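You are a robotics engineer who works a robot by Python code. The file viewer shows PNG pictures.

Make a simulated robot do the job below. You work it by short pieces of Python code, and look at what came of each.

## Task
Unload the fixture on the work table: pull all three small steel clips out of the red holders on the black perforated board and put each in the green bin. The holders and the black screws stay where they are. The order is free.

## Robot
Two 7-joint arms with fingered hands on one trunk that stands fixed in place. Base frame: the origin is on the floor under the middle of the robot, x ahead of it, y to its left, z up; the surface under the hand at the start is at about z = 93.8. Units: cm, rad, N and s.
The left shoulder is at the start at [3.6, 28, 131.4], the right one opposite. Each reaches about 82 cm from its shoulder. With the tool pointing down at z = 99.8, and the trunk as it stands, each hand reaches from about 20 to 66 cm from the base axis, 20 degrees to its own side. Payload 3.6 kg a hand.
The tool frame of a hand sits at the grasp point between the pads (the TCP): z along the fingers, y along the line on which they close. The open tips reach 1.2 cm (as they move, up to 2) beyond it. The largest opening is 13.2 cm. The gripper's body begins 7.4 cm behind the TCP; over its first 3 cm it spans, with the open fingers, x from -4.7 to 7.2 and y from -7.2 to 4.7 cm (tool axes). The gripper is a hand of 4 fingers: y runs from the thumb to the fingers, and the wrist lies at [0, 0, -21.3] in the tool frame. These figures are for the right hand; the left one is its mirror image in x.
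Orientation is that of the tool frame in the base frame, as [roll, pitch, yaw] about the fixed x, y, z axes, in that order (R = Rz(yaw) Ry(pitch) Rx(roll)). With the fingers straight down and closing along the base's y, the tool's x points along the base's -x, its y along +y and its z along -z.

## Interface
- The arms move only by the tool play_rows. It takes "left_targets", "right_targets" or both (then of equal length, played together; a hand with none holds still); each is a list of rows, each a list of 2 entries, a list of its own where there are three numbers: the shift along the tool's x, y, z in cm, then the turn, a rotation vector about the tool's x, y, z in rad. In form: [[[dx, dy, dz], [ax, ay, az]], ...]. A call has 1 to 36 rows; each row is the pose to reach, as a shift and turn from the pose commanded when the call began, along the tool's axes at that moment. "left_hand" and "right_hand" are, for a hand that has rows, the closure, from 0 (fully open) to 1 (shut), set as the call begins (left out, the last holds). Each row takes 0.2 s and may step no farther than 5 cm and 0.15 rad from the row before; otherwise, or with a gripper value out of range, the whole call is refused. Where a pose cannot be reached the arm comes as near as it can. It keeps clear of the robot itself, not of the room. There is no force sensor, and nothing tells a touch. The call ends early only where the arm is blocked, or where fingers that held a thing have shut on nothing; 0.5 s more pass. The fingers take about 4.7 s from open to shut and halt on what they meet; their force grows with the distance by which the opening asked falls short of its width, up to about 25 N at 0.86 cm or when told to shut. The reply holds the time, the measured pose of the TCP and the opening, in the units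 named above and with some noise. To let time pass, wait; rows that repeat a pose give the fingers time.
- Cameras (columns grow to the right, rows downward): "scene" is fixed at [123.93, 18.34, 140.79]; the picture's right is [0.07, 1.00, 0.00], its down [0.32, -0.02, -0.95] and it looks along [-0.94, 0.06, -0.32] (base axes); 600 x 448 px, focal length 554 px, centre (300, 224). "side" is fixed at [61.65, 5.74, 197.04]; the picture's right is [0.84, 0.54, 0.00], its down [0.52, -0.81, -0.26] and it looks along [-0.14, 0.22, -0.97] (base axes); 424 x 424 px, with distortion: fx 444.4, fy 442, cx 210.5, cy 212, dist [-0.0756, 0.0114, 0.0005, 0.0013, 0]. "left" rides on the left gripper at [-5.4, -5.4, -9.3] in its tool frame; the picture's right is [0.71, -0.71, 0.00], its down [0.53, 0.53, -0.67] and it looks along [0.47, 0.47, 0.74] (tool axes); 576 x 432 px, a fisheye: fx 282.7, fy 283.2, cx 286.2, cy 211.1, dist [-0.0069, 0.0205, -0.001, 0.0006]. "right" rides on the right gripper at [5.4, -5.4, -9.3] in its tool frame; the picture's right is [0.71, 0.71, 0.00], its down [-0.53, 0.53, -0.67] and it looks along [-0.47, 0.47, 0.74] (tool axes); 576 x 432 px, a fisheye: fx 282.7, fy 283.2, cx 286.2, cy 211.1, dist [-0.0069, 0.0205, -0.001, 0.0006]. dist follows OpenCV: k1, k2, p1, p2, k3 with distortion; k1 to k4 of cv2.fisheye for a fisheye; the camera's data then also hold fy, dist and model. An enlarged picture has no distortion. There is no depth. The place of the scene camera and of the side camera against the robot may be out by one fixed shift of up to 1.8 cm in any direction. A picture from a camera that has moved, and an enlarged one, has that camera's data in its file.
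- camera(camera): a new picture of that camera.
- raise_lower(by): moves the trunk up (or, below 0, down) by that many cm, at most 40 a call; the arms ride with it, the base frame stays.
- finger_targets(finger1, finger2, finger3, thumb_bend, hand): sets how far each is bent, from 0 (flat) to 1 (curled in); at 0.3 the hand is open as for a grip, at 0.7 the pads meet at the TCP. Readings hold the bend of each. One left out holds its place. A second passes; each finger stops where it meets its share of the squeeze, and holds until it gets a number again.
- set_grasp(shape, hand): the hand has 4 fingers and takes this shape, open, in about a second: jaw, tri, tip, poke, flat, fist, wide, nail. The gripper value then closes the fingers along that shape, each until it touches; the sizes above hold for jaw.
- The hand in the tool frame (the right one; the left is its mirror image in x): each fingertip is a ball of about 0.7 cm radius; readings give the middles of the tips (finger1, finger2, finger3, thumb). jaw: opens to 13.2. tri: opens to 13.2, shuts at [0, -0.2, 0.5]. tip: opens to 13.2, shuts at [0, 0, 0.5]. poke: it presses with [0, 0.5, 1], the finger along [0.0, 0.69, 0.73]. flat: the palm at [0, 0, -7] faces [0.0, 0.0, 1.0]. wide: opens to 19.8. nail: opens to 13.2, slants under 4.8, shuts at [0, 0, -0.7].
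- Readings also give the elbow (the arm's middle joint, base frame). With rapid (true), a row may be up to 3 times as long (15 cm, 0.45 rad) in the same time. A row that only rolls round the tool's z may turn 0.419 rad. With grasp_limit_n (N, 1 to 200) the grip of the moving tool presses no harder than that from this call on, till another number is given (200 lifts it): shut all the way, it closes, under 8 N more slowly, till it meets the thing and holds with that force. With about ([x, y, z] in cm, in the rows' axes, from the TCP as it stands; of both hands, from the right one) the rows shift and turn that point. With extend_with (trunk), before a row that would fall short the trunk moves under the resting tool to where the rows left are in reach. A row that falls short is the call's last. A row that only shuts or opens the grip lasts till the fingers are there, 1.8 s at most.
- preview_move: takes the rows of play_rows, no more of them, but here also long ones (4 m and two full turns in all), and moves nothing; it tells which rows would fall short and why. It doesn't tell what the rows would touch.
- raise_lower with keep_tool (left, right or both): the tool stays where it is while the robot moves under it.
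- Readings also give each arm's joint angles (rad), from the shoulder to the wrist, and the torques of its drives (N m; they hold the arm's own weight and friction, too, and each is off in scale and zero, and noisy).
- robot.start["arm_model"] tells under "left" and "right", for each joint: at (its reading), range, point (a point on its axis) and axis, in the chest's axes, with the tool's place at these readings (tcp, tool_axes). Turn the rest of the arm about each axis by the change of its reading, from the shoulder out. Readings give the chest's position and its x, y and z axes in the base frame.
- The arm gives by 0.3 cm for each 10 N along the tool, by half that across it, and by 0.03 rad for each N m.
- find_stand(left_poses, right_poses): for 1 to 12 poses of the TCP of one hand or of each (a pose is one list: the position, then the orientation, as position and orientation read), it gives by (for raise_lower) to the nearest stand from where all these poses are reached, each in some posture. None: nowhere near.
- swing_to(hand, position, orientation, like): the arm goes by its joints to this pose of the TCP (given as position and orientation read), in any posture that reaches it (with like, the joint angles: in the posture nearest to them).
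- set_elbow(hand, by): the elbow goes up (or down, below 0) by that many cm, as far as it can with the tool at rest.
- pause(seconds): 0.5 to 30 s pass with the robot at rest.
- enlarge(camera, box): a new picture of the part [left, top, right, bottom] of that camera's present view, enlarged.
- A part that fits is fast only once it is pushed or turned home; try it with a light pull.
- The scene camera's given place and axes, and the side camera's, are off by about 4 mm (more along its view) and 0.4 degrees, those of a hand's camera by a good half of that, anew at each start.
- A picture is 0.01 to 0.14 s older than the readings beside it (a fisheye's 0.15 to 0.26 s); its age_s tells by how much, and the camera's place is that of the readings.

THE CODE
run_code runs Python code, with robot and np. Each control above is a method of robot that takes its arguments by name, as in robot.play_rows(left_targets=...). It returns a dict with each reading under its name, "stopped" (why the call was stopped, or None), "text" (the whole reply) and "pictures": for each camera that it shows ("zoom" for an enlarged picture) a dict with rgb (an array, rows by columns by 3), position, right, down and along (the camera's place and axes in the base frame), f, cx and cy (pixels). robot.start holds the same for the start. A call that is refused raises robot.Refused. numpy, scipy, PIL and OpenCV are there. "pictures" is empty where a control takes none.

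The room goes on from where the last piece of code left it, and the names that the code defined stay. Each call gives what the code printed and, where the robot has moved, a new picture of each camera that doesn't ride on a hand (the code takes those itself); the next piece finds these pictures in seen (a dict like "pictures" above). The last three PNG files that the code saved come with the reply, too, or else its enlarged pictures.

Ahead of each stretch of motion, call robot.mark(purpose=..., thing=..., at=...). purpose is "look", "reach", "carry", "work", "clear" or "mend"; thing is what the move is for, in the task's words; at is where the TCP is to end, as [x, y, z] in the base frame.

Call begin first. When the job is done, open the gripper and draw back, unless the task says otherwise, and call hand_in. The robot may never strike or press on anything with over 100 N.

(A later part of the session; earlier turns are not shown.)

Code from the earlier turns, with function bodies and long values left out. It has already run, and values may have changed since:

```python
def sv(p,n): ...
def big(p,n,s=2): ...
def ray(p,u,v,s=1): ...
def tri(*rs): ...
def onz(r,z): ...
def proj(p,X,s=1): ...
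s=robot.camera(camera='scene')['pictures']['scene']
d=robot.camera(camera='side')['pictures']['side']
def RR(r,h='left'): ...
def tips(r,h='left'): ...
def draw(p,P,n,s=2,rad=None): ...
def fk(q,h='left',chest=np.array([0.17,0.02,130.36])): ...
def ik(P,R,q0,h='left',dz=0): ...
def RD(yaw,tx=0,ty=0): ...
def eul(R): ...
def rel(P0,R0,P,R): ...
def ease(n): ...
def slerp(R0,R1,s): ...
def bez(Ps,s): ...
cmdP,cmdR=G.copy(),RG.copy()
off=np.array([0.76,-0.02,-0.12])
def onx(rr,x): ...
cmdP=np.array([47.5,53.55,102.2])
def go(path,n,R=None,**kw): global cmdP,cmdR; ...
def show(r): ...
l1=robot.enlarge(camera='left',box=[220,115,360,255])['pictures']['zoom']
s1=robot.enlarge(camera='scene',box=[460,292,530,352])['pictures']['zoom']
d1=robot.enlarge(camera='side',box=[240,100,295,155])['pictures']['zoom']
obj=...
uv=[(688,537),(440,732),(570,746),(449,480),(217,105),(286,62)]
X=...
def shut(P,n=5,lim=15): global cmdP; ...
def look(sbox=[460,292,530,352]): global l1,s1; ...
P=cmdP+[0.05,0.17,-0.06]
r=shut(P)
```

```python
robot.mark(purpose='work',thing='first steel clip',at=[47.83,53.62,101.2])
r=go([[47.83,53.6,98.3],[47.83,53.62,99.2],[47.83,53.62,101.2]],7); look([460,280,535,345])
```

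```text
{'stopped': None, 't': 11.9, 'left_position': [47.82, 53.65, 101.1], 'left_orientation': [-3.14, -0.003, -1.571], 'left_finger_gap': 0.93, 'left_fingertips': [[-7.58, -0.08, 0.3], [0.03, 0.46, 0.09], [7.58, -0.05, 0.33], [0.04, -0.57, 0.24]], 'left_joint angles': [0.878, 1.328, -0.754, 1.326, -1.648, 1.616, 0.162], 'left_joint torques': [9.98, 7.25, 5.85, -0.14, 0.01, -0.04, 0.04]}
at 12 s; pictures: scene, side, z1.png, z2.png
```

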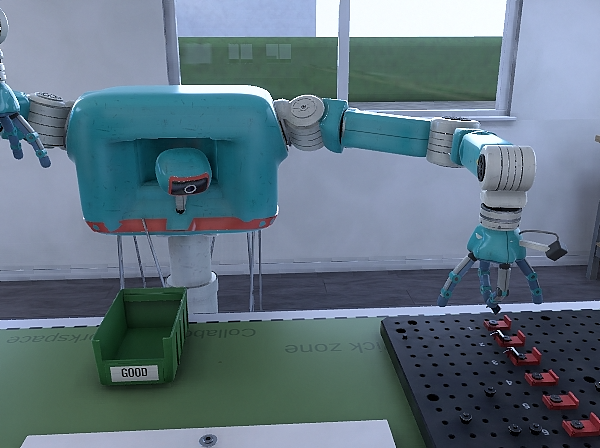

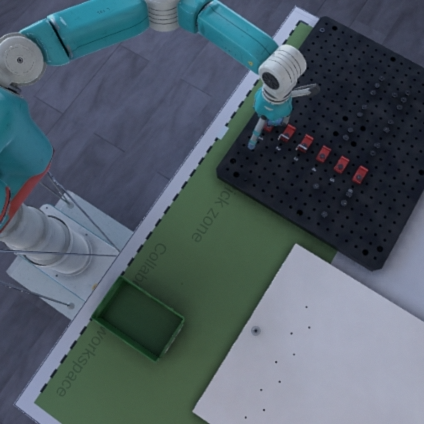

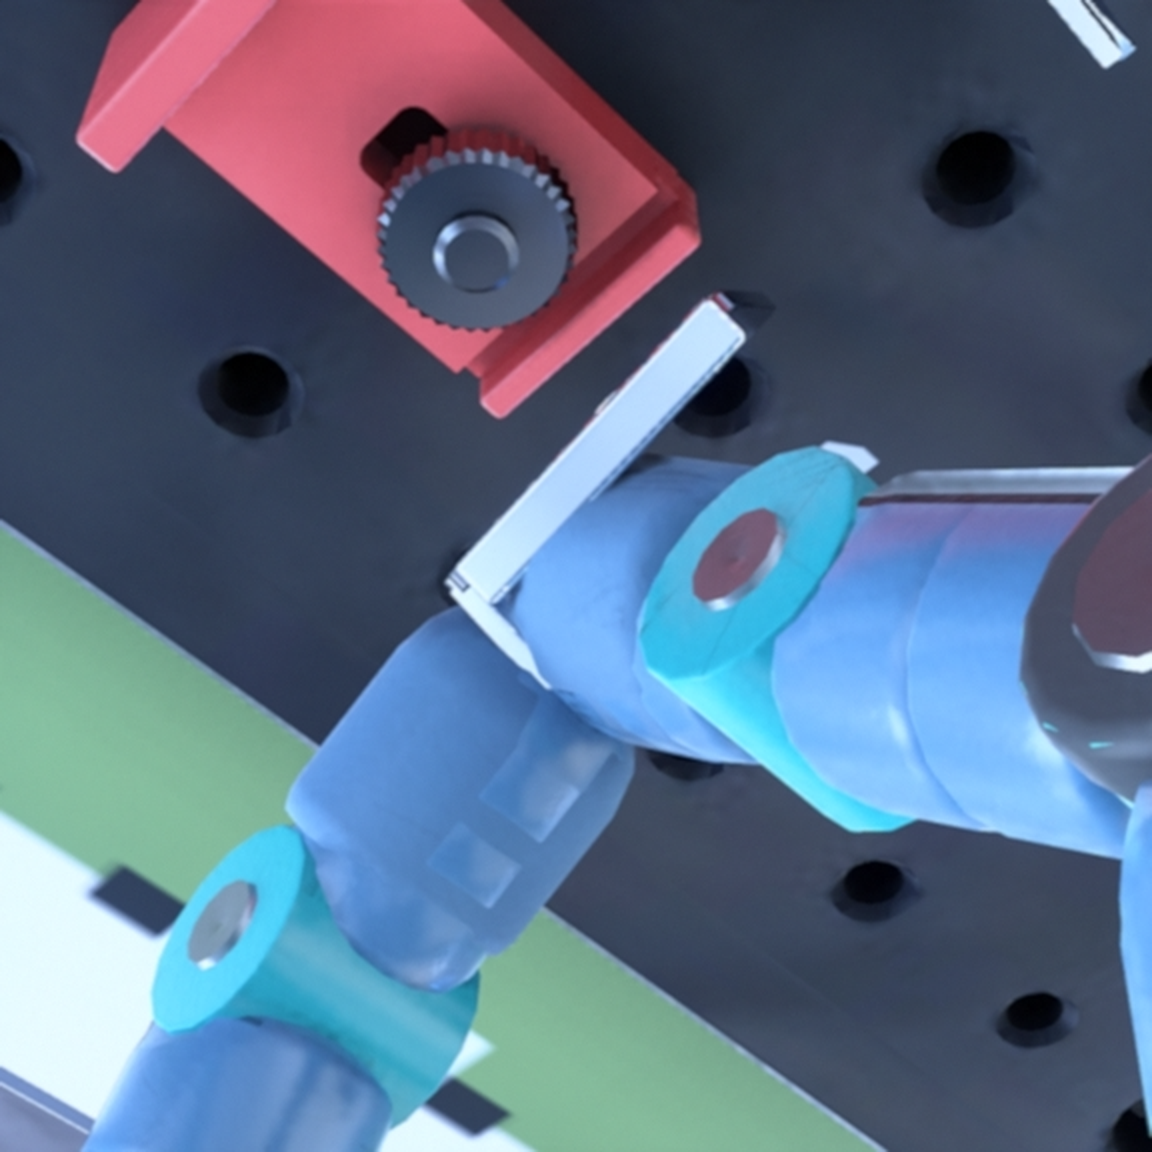

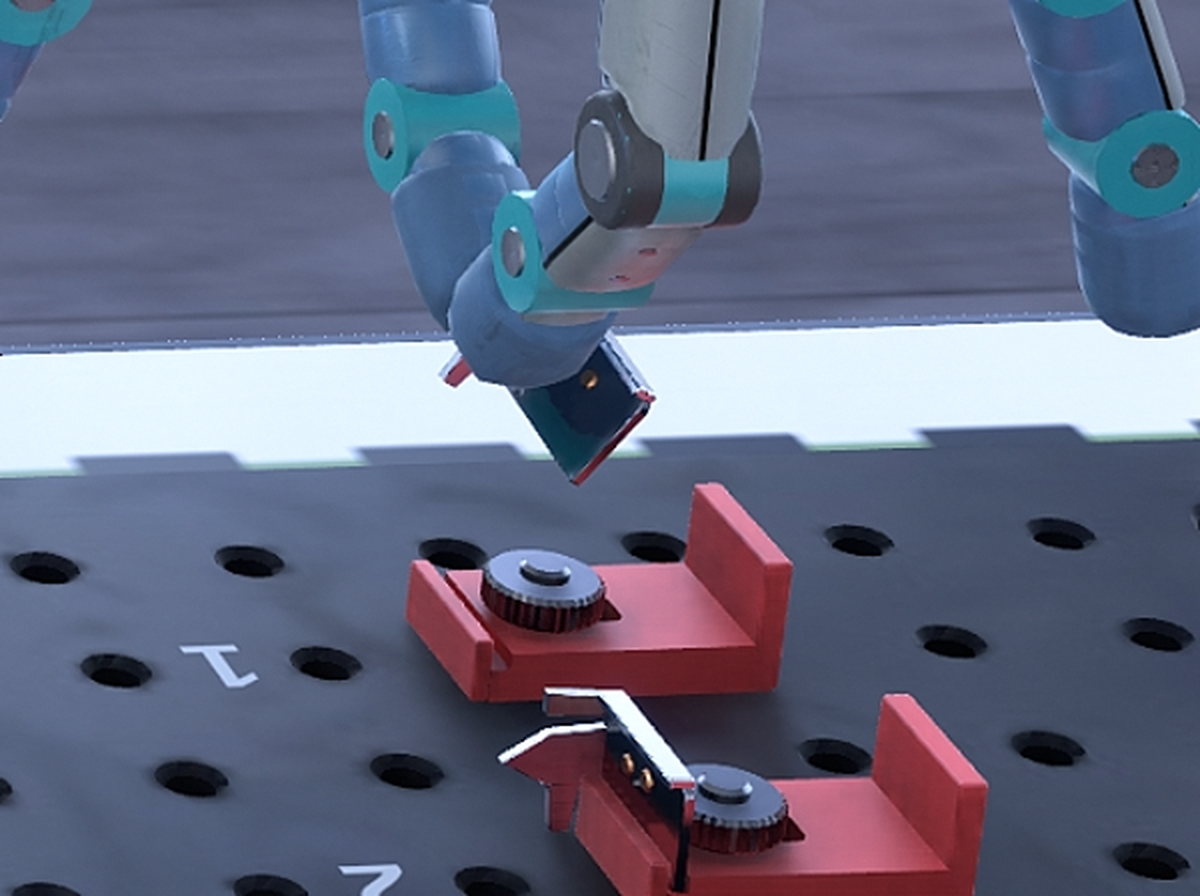

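```python
def pathrows(ctrl,n,R=None):
    R=cmdR if R is None else R
    ss=np.linspace(0,1,400);C=np.array([bez([cmdP]+ctrl,s) for s in ss]);Ln=np.r_[0,np.cumsum(np.linalg.norm(np.diff(C,axis=0),axis=1))]
    u=0.6*Ln/Ln[-1]+0.4*ss
    t=np.arange(1,n+1)/n; e=0.7*ease(n)+0.3*t
    Pts=np.array([[np.interp(s,u,C[:,k]) for k in range(3)] for s in e])
    return Pts,[rel(cmdP,cmdR,p,slerp(cmdR,R,s)) for p,s in zip(Pts,e)]
def fly(ctrl,n,R=None,**kw):
    global cmdP,cmdR
    Pts,rows=pathrows(ctrl,n,R)
    pv=robot.preview_move(left_targets=rows)['text']; print(pv)
    assert pv.startswith('every row')
    r=robot.play_rows(left_targets=rows,**kw); cmdP=Pts[-1]; cmdR=cmdR if R is None else R; show(r); return r
B=np.array([48.2,-0.4,100.7])
ctrl=[cmdP+[0,0,8],cmdP+[0,-10,7],B+[0,2,7],B+[0,0,9],B+[0,0,5],B]
Pts,rows=pathrows(ctrl,24); print(Pts)
assert all(p[2]>104 for p in Pts if 0.2<p[1]<16)
robot.mark(purpose='carry',thing='first steel clip to the green bin',at=[48.2,-0.4,98.8])
r=fly(ctrl,24)
look([70,255,220,395])
d1=robot.enlarge(camera='side',box=[85,268,190,368])['pictures']['zoom']; big(d1,'z3.png')
```

```text
[[ 47.83  53.56 102.06]
 [ 47.83  53.25 103.19]
 [ 47.83  52.39 104.37]
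 [ 47.84  50.82 105.39]
 [ 47.85  48.58 106.18]
 [ 47.87  45.81 106.77]
 [ 47.89  42.6  107.2 ]
 [ 47.91  39.04 107.51]
 [ 47.94  35.22 107.74]
 [ 47.96  31.22 107.89]
 [ 47.99  27.12 107.99]
 [ 48.02  22.99 108.05]
 [ 48.05  18.91 108.05]
 [ 48.08  14.96 108.  ]
 [ 48.11  11.24 107.88]
 [ 48.14   7.84 107.67]
 [ 48.16   4.87 107.32]
 [ 48.18   2.48 106.75]
 [ 48.19   0.84 105.88]
 [ 48.2   -0.01 104.73]
 [ 48.2   -0.31 103.49]
 [ 48.2   -0.39 102.34]
 [ 48.2   -0.4  101.39]
 [ 48.2   -0.4  100.7 ]]
every row is in reach
left fingertips at the last pose, as now bent (base frame): [[48.2, 7.1, 100.4], [47.8, -0.5, 100.6], [48.2, -8.1, 100.4], [48.8, -0.5, 100.5]]
{'stopped': 'stopped in row 13 (left hand): the held thing left the tool; the commanded pose is now the measured one', 't': 15.0, 'left_position': [47.87, 19.52, 108.03], 'left_orientation': [3.141, 0.002, -1.569], 'left_finger_gap': 0.01, 'left_fingertips': [[-9.09, -0.03, -0.52], [-0.04, 0.49, 0.51], [9.17, -0.04, -0.45], [-0.03, -0.48, 0.5]], 'left_joint angles': [1.386, 0.874, -1.051, 1.669, -1.55, 1.733, 1.073], 'left_joint torques': [12.52, 3.76, 6.51, -0.11, -0.04, -0.06, 0.01]}
at 15 s; pictures: scene, side, z1.png, z2.png, z3.png
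```

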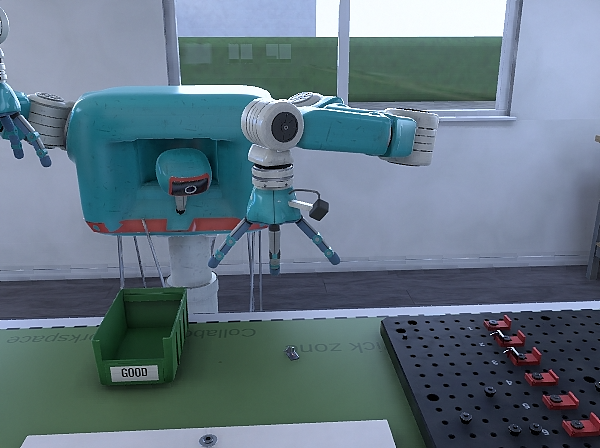

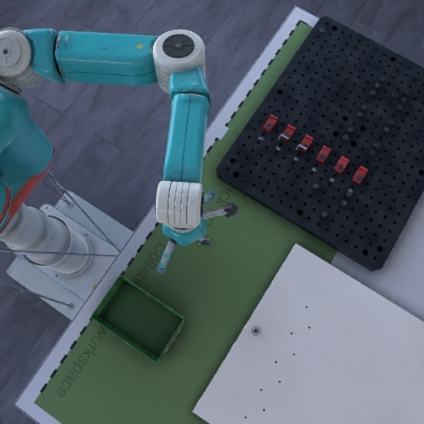

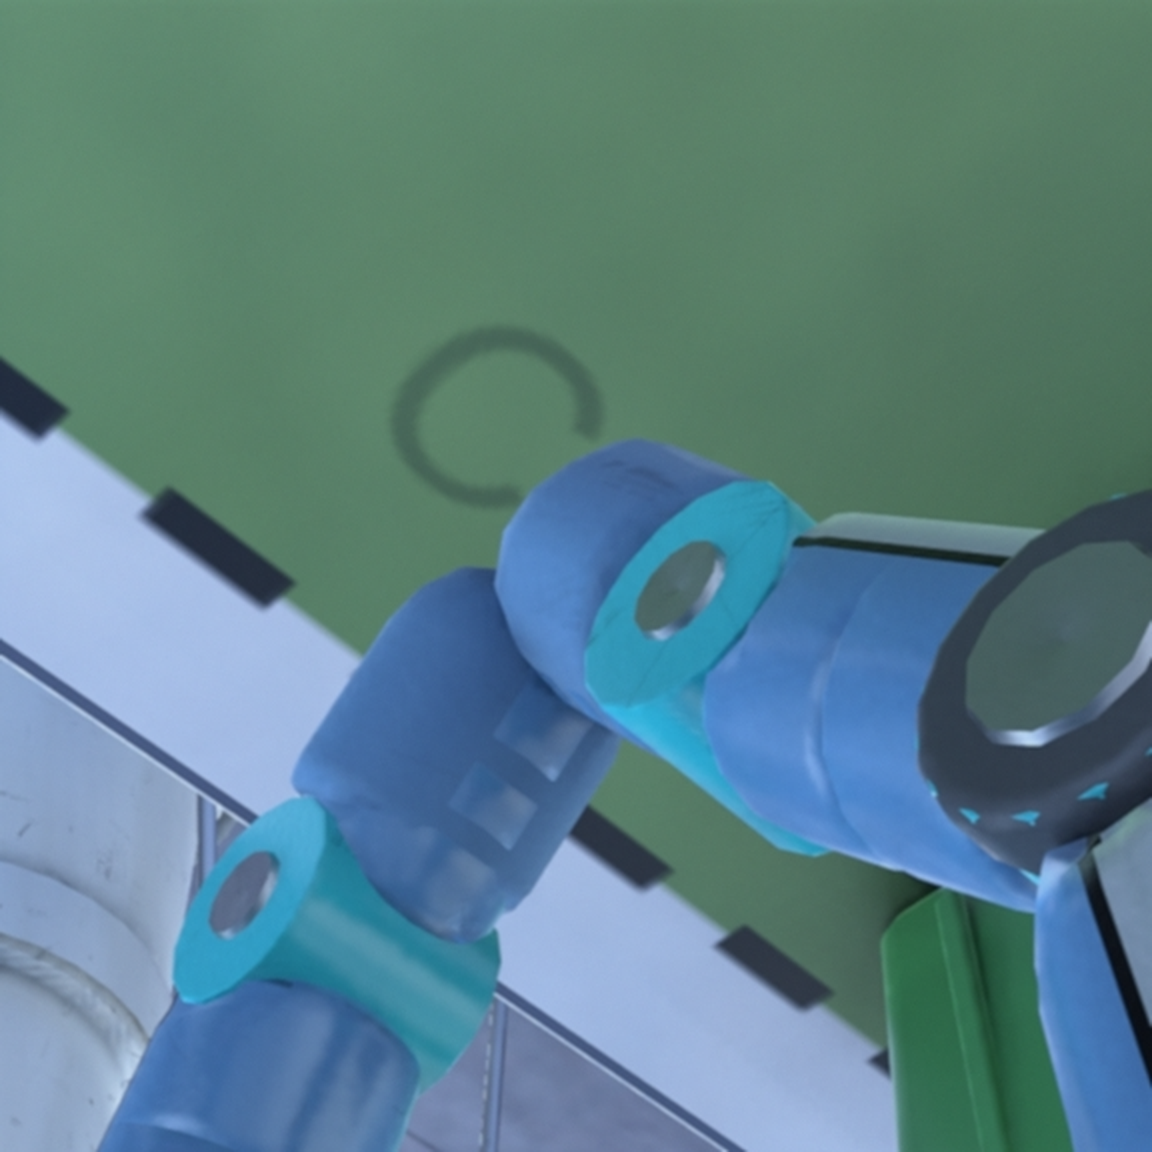

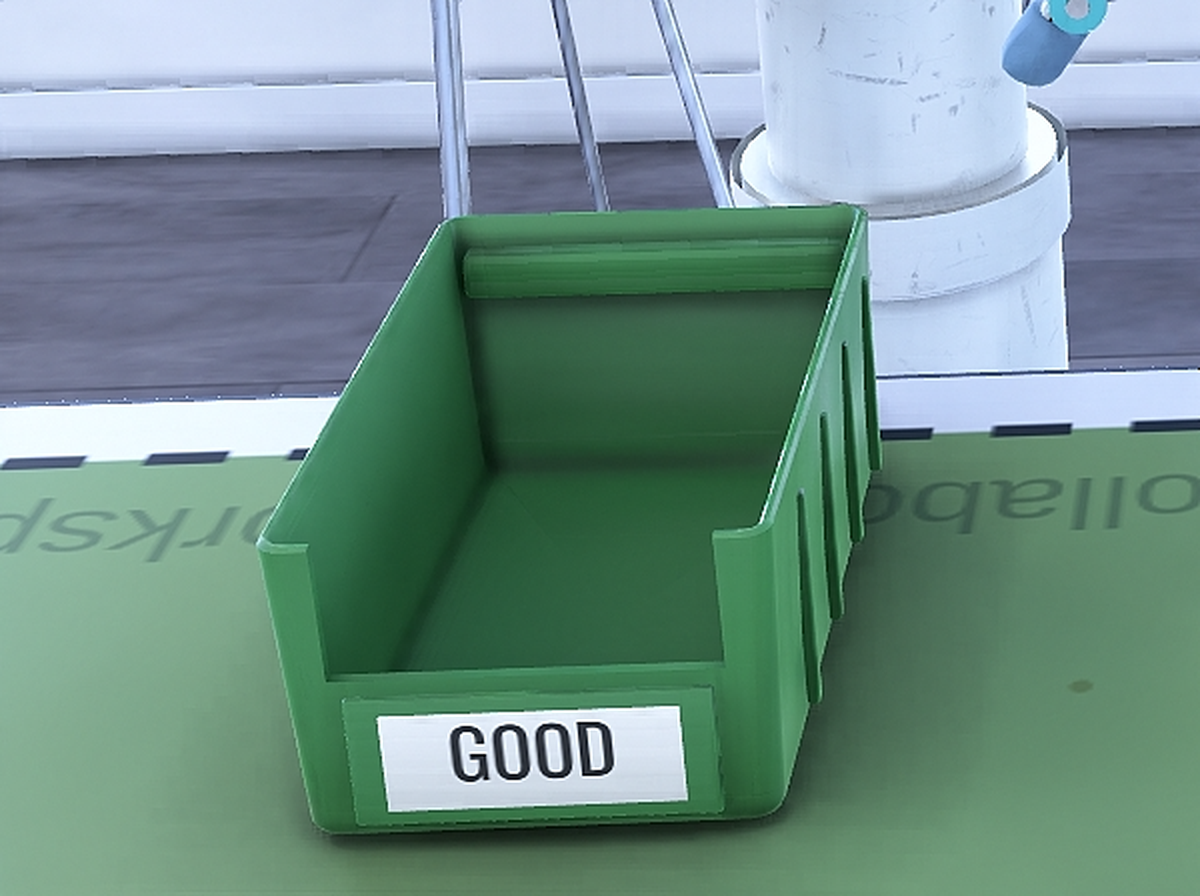

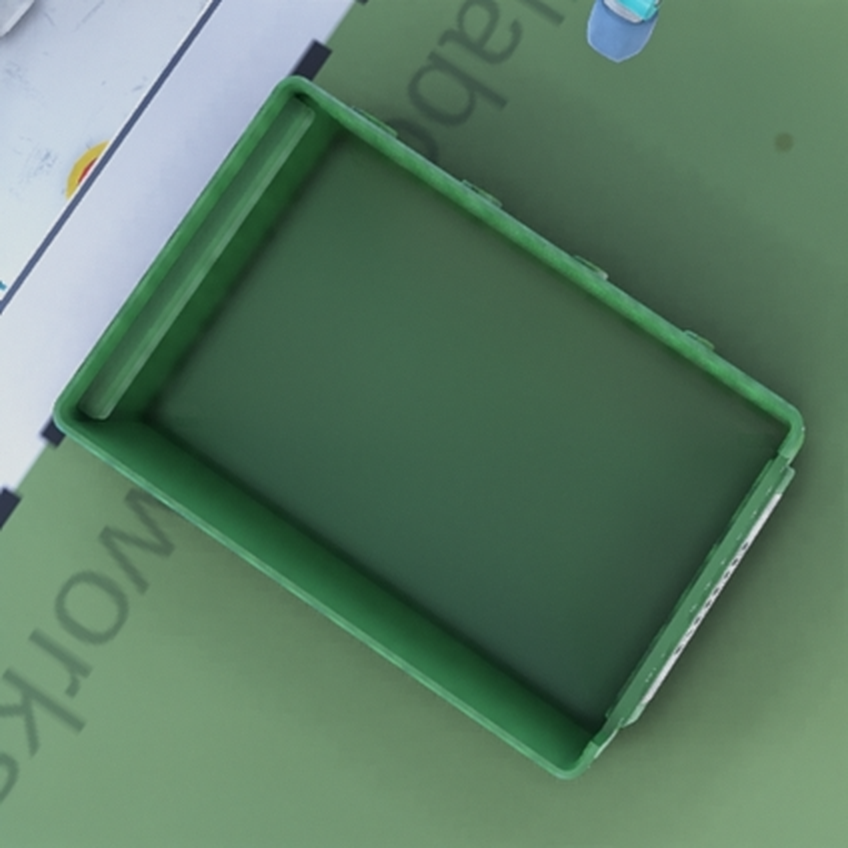

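```python
s1=robot.enlarge(camera='scene',box=[268,335,316,371])['pictures']['zoom']; big(s1,'z1.png')
X=onz(ray(s,292,353),94.2); print(X,proj(d,X))
c=robot.camera(camera='left')['pictures']['left']; u=proj(c,X+off)[0]; print(u)
l1=robot.enlarge(camera='left',box=[int(u[0]-35),int(max(0,u[1]-35)),int(u[0]+35),int(u[1]+35)])['pictures']['zoom']; big(l1,'z2.png')
u=proj(d,X)[0]
d1=robot.enlarge(camera='side',box=[int(u[0]-25),int(u[1]-25),int(u[0]+25),int(u[1]+25)])['pictures']['zoom']; big(d1,'z3.png')
```

```text
[48.98 22.2  94.2 ] [[203.26 239.84]]
[279.7   54.45]
at 15 s; pictures: z1.png, z2.png, z3.png
```

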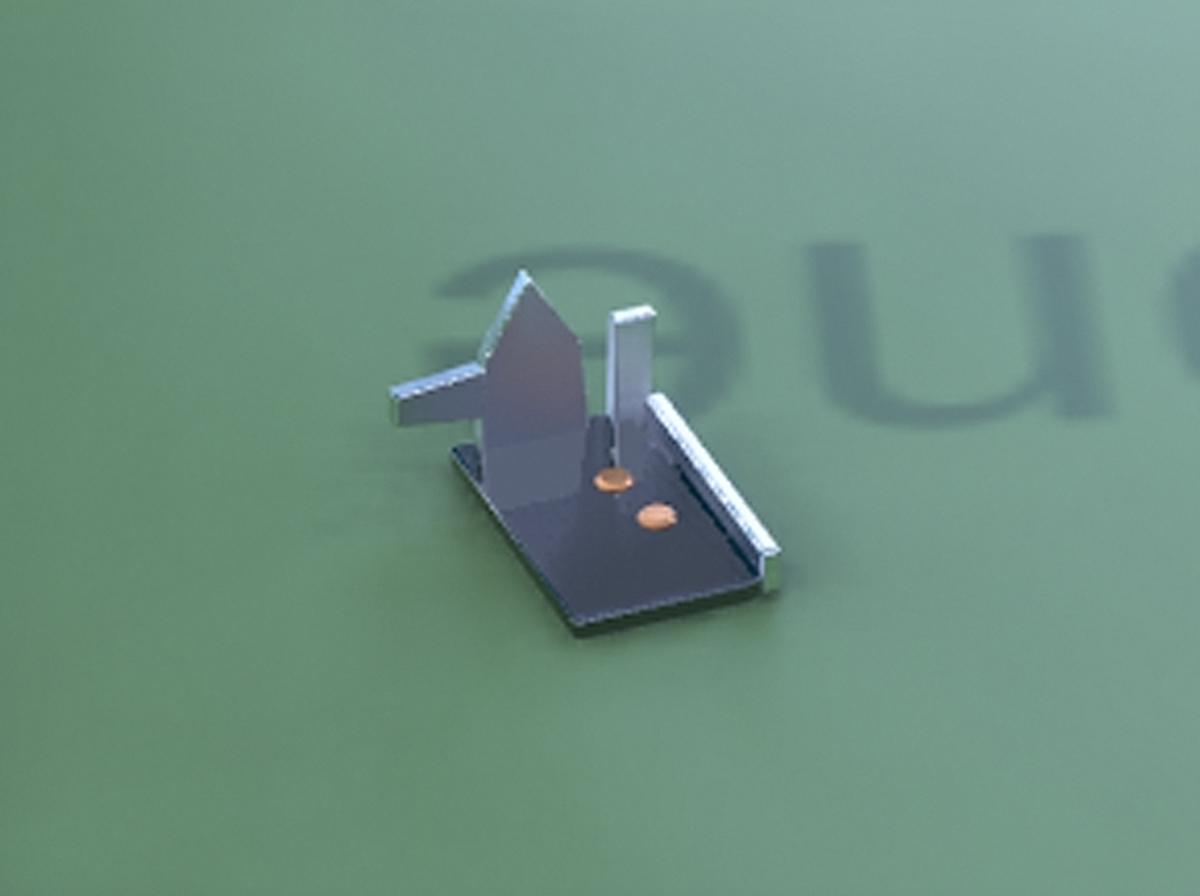

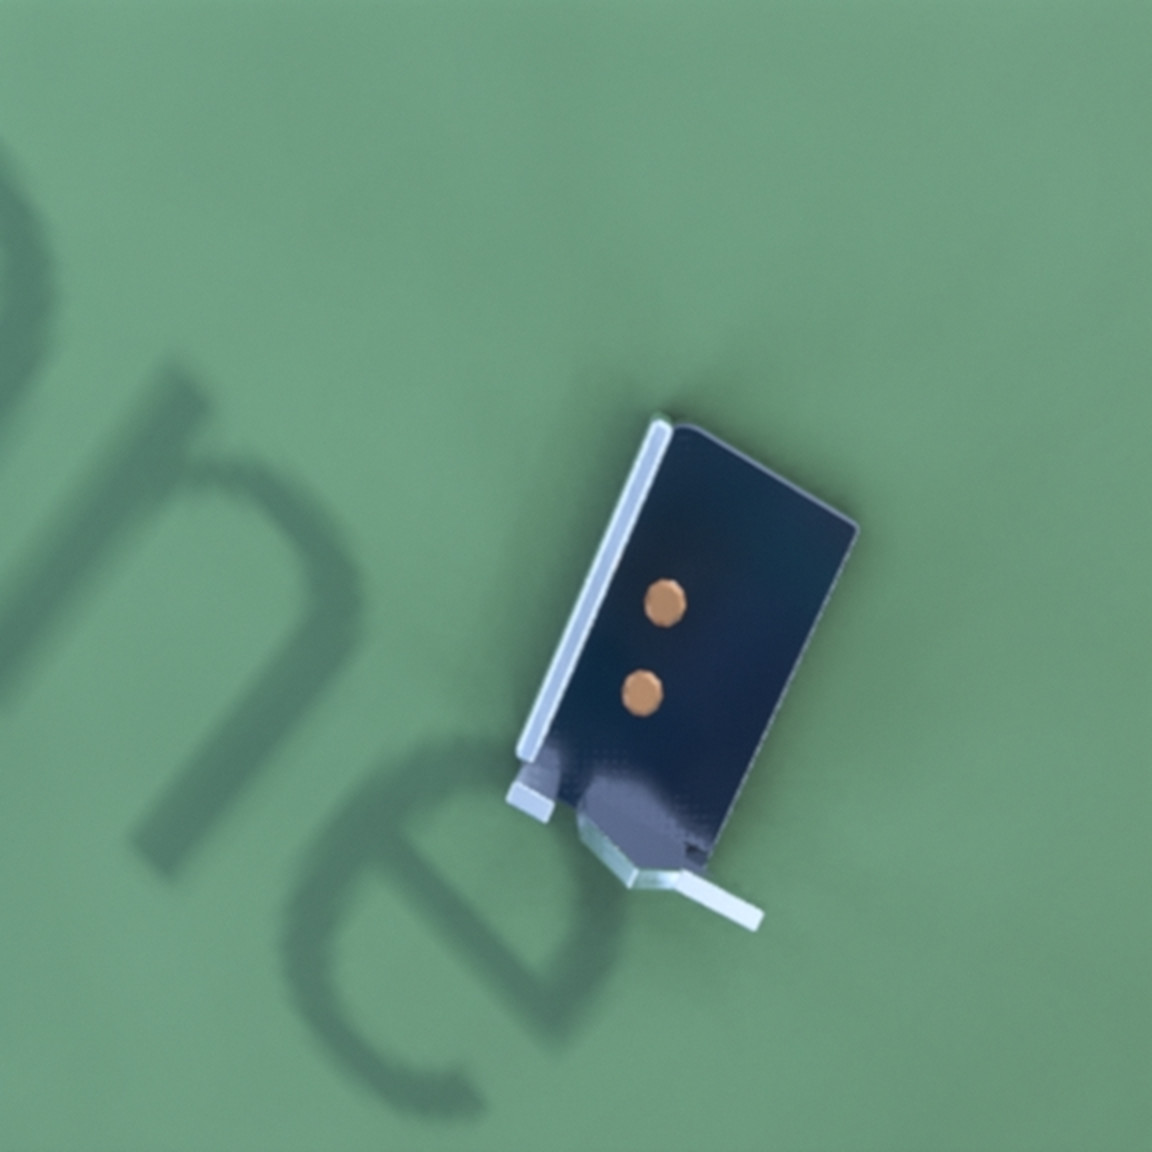

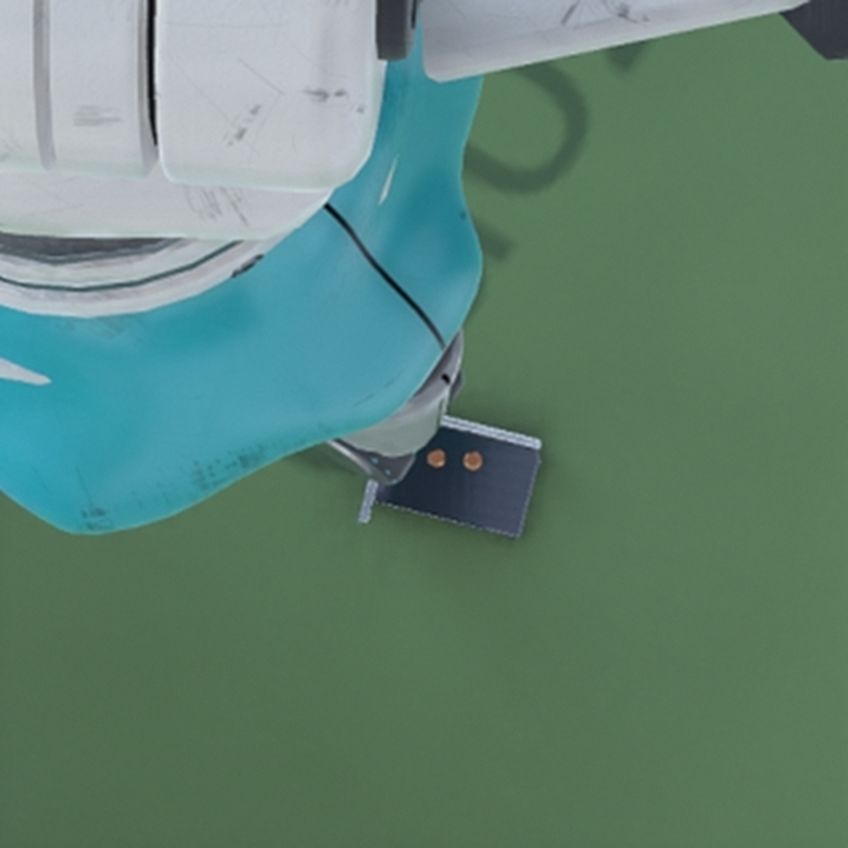

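```python
pts={'rivet near':((657,516),(473,461),(665,602)),'rivet far':((613,480),(436,458),(642,692)),'corner':((578,624),(520,537),(858,527)),'flange near':((771,549),(540,444),(661,424)),'tab':((395,391),(364,521),(759,921))}
for k,(a,b,l) in pts.items():
    X,e=tri(ray(s1,*a,2),ray(d1,*b,2)); print(k,X,e,X+off,onz(ray(l1,*l,2),X[2]-.12))
cs=np.array([onz(ray(l1,*u,2),93.95) for u in [(652,412),(858,527),(703,868),(518,762)]]); print(cs,cs.mean(0))
v=cs[1]-cs[2]; print(np.degrees(np.arctan2(v[1],v[0])),np.linalg.norm(v),np.linalg.norm(cs[0]-cs[1]))
robot.mark(purpose='mend',thing='first steel clip, fallen on the mat',at=[49.8,22.2,94.0])
r=robot.set_grasp(shape='nail',hand='left'); show(r); print(tips(r))
sa=robot.enlarge(camera='scene',box=[200,190,350,300])['pictures']['zoom']; draw(sa,tips(r)-off,'z2.png',rad=.7)
sb=robot.enlarge(camera='side',box=[145,185,245,285])['pictures']['zoom']; draw(sb,tips(r)-off,'z3.png',rad=.7)
```

```text
rivet near [49.66 22.4  94.1 ] [0.12, 0.12] [50.42 22.38 93.98] [50.18 21.98 93.98]
rivet far [49.2  22.15 94.09] [0.12, 0.12] [49.96 22.13 93.97] [49.73 21.74 93.97]
corner [50.79 21.85 94.08] [0.12, 0.12] [51.55 21.83 93.96] [51.28 21.43 93.96]
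flange near [50.33 23.07 94.27] [0.11, 0.11] [51.09 23.05 94.15] [50.82 22.66 94.15]
tab [48.91 20.8  94.59] [0.13, 0.13] [49.67 20.78 94.47] [49.42 20.38 94.47]
[[50.81 22.72 93.95]
 [51.28 21.43 93.95]
 [49.3  20.76 93.95]
 [48.89 22.02 93.95]] [50.07 21.73 93.95]
18.578815892876374 2.0897096829040214 1.3788068100525175
{'stopped': None, 't': 15.9, 'left_position': [47.89, 19.51, 108.03], 'left_orientation': [3.141, 0.0, -1.57], 'left_finger_gap': 13.17, 'left_fingertips': [[-9.62, 0.02, -0.89], [-0.04, 6.96, 0.68], [9.51, 0.03, -0.86], [-0.02, -7.01, 0.66]], 'left_joint angles': [1.384, 0.876, -1.049, 1.67, -1.55, 1.733, 1.072], 'left_joint torques': [12.84, 3.9, 6.23, -0.43, 0.04, 0.03, 0.06]}
[[ 47.86  29.13 108.92]
 [ 40.93  19.54 107.35]
 [ 47.87  10.   108.89]
 [ 54.9   19.54 107.37]]
at 16 s; pictures: scene, side, z2.png, z3.png
```

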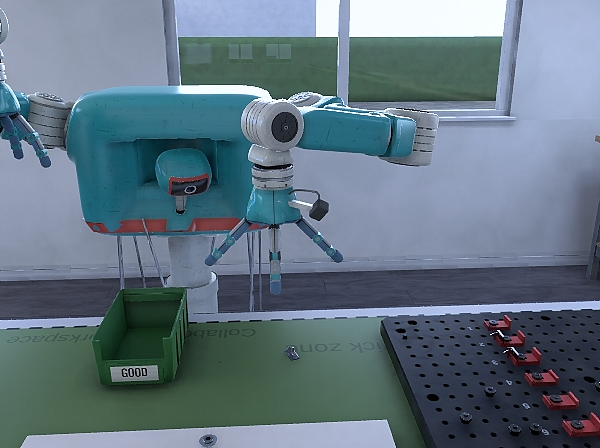

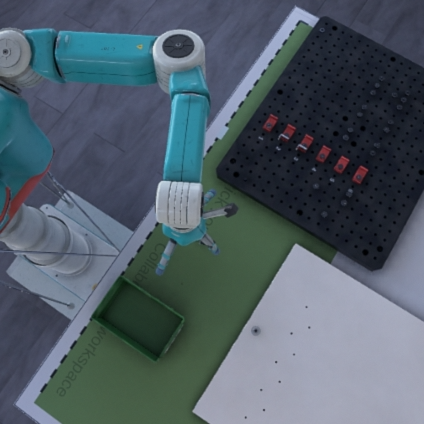

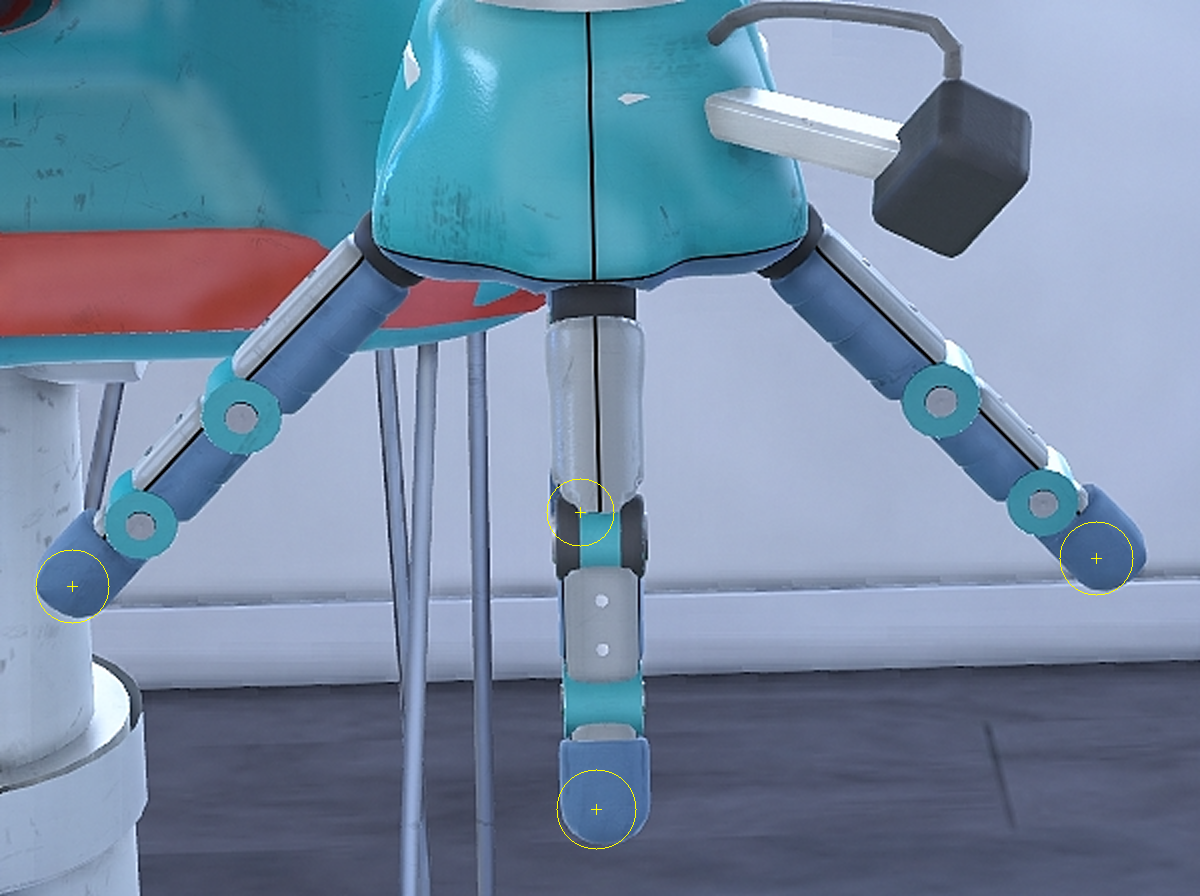

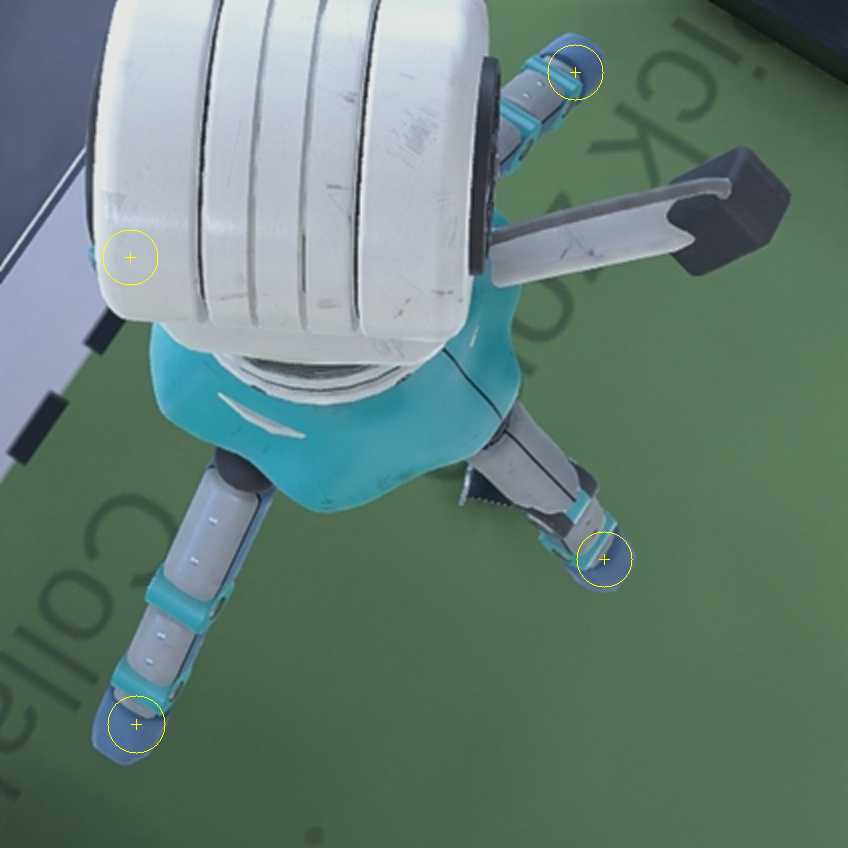

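```python
cmdP=np.array([47.88,19.52,108.03]); cmdR=RD(-np.pi/2)
RN=RD(-np.pi/2-np.radians(71))
r=go([[50.15,22.0,102],[50.15,22.0,95.8]],18,R=RN,left_hand=0.81,grasp_limit_n=15); print(tips(r))
look([250,305,335,372])
d1=robot.enlarge(camera='scene',box=[220,260,370,400])['pictures']['zoom']; big(d1,'z3.png')
```

```text
{'stopped': None, 't': 19.8, 'left_position': [50.12, 21.97, 95.83], 'left_orientation': [3.141, -0.002, -2.806], 'left_finger_gap': 2.58, 'left_fingertips': [[-9.62, 0.02, -0.89], [-0.01, 1.89, -0.73], [9.51, 0.03, -0.86], [0.06, -2.07, -0.68]], 'left_joint angles': [1.215, 0.84, -1.176, 1.562, -1.712, 1.518, -0.291], 'left_joint torques': [12.81, 3.59, 6.23, 0.18, 0.12, 0.03, 0.06]}
[[59.2  25.16 96.7 ]
 [49.51 23.76 96.56]
 [41.13 18.87 96.71]
 [50.75 20.   96.51]]
at 20 s; pictures: scene, side, z1.png, z2.png, z3.png
```

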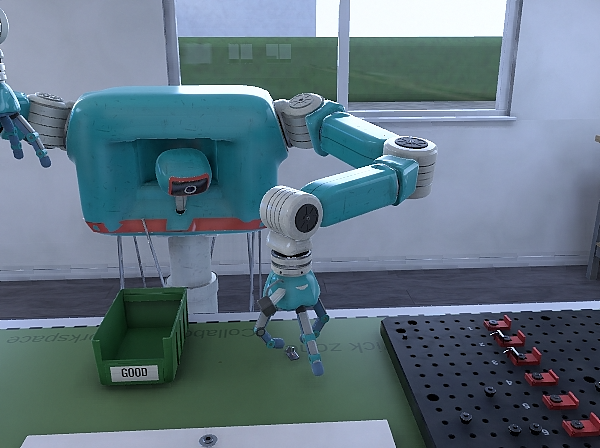

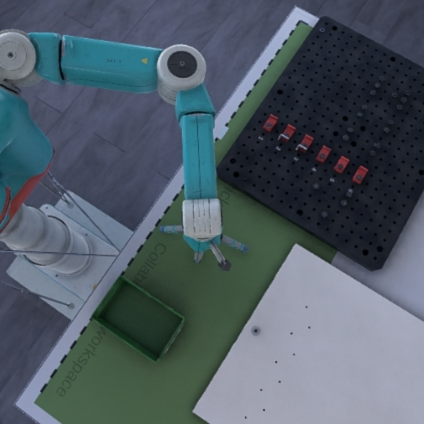

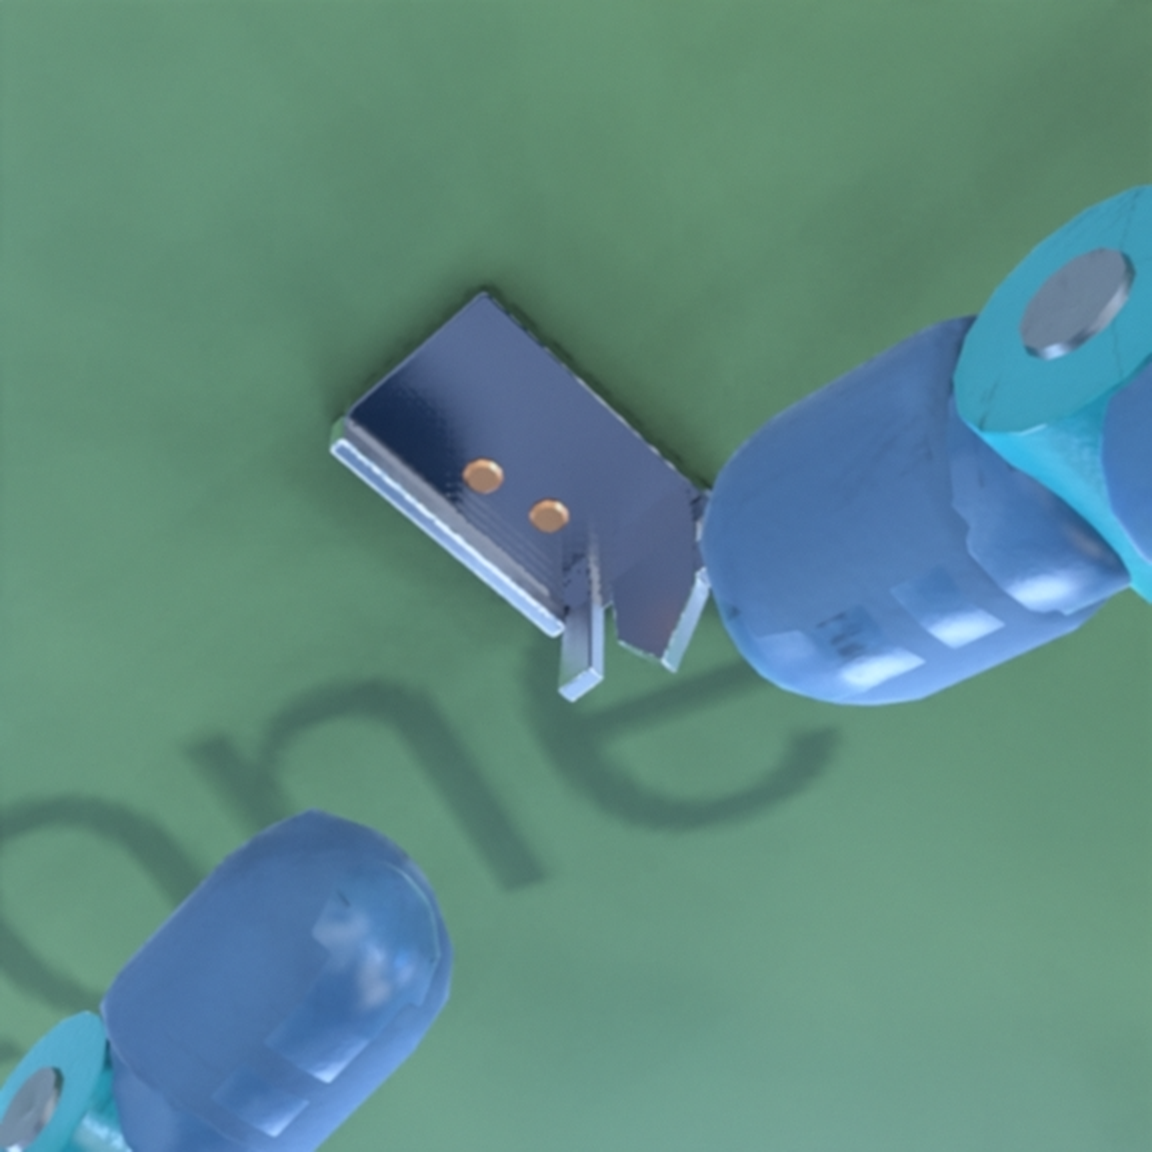

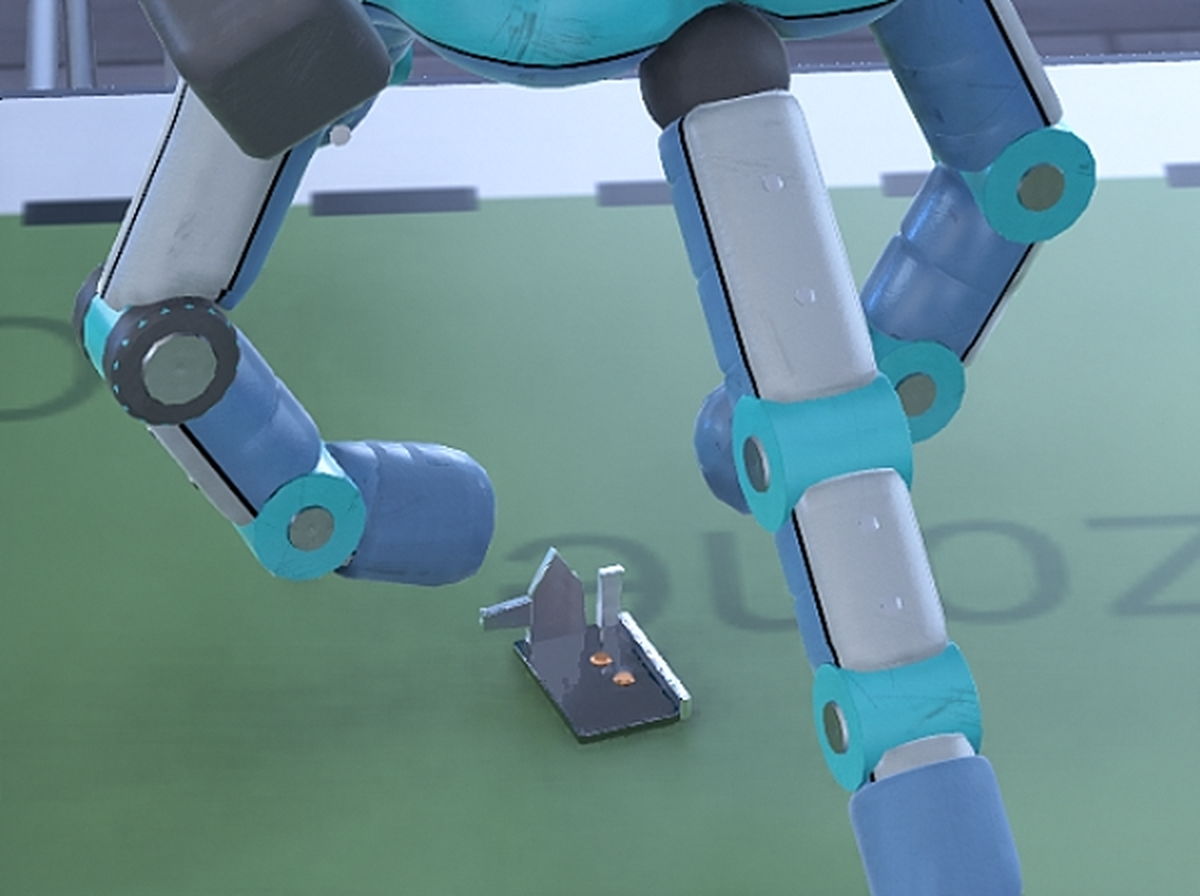

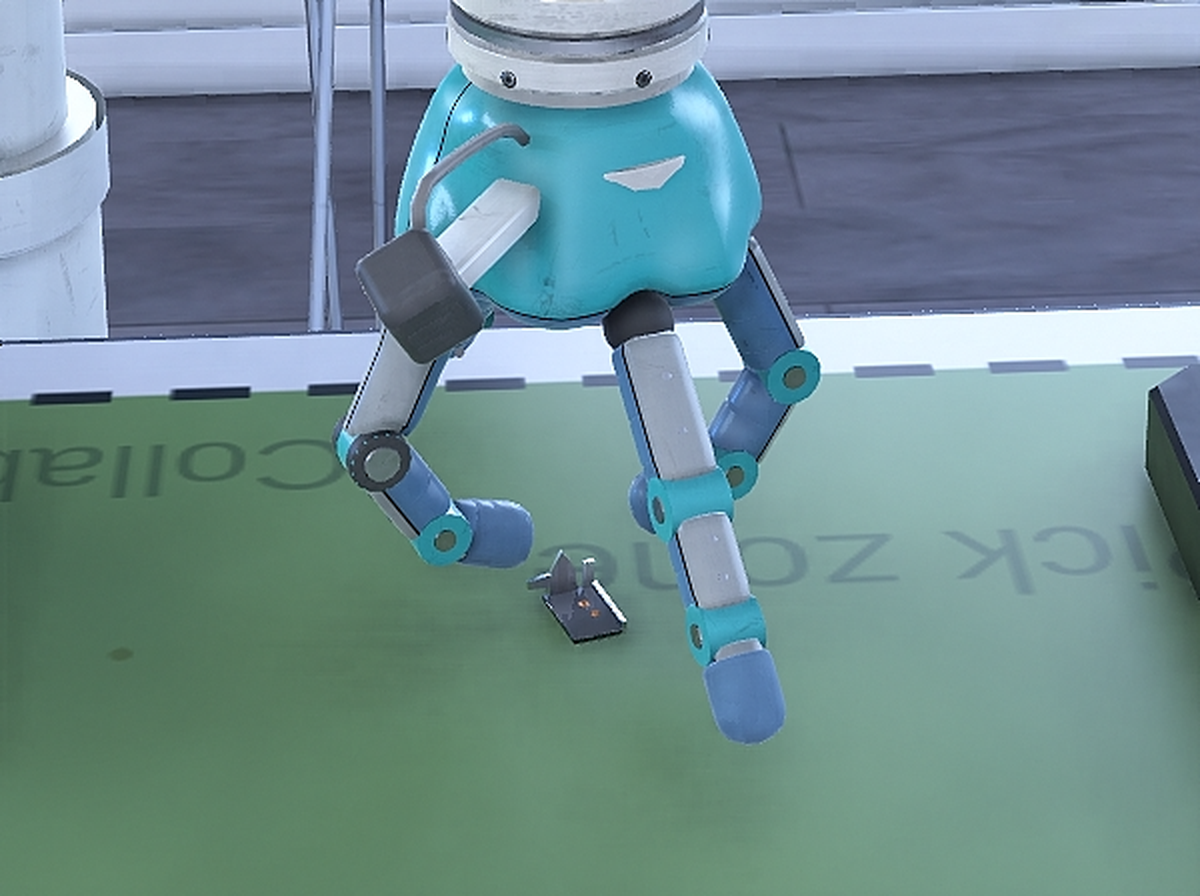

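```python
def hc(p,uv,z,s=2):
    # hand camera point, corrected by the bias seen on the fingertips
    o,dd=ray(p,*uv,s); return onz((o+cmdR@np.array([-0.21,0.02,0]),dd),z)
cs=np.array([hc(l1,u,93.95) for u in [(335,420),(486,294),(712,497),(570,610)]]); print(cs,cs.mean(0))
print(hc(l1,(483,475),93.98),hc(l1,(549,515),93.98))
print(hc(l1,(830,560),96.51),hc(l1,(335,940),96.56))
v=hc(l1,(340,450),94.15)-hc(l1,(556,628),94.15);print(np.degrees(np.arctan2(v[1],v[0])))
```

```text
[[51.24 23.03 93.95]
 [51.59 21.83 93.95]
 [49.75 21.21 93.95]
 [49.34 22.37 93.95]] [50.48 22.11 93.95]
[50.52 22.4  93.98] [50.08 22.16 93.98]
[50.83 20.28 96.51] [49.61 23.73 96.56]
18.26311539419703
at 20 s; pictures: none, as the robot has not moved
```

```python
robot.mark(purpose='mend',thing='first steel clip, fallen on the mat',at=[50.42,22.15,93.85])
r=go([[50.42,22.15,95.0],[50.42,22.15,93.85]],5); print(tips(r))
look([262,320,326,372])
```

```text
{'stopped': None, 't': 21.1, 'left_position': [50.43, 22.09, 93.79], 'left_orientation': [3.139, -0.003, -2.805], 'left_finger_gap': 2.58, 'left_fingertips': [[-9.62, 0.02, -0.89], [-0.01, 1.89, -0.73], [9.51, 0.03, -0.86], [0.06, -2.07, -0.68]], 'left_joint angles': [1.19, 0.819, -1.192, 1.529, -1.738, 1.487, -0.305], 'left_joint torques': [13.42, 3.82, 5.99, 0.26, 0.01, -0.03, 0.04]}
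[[59.51 25.28 94.65]
 [49.82 23.88 94.52]
 [41.45 18.98 94.68]
 [51.06 20.12 94.46]]
at 21 s; pictures: scene, side, z1.png, z2.png
```

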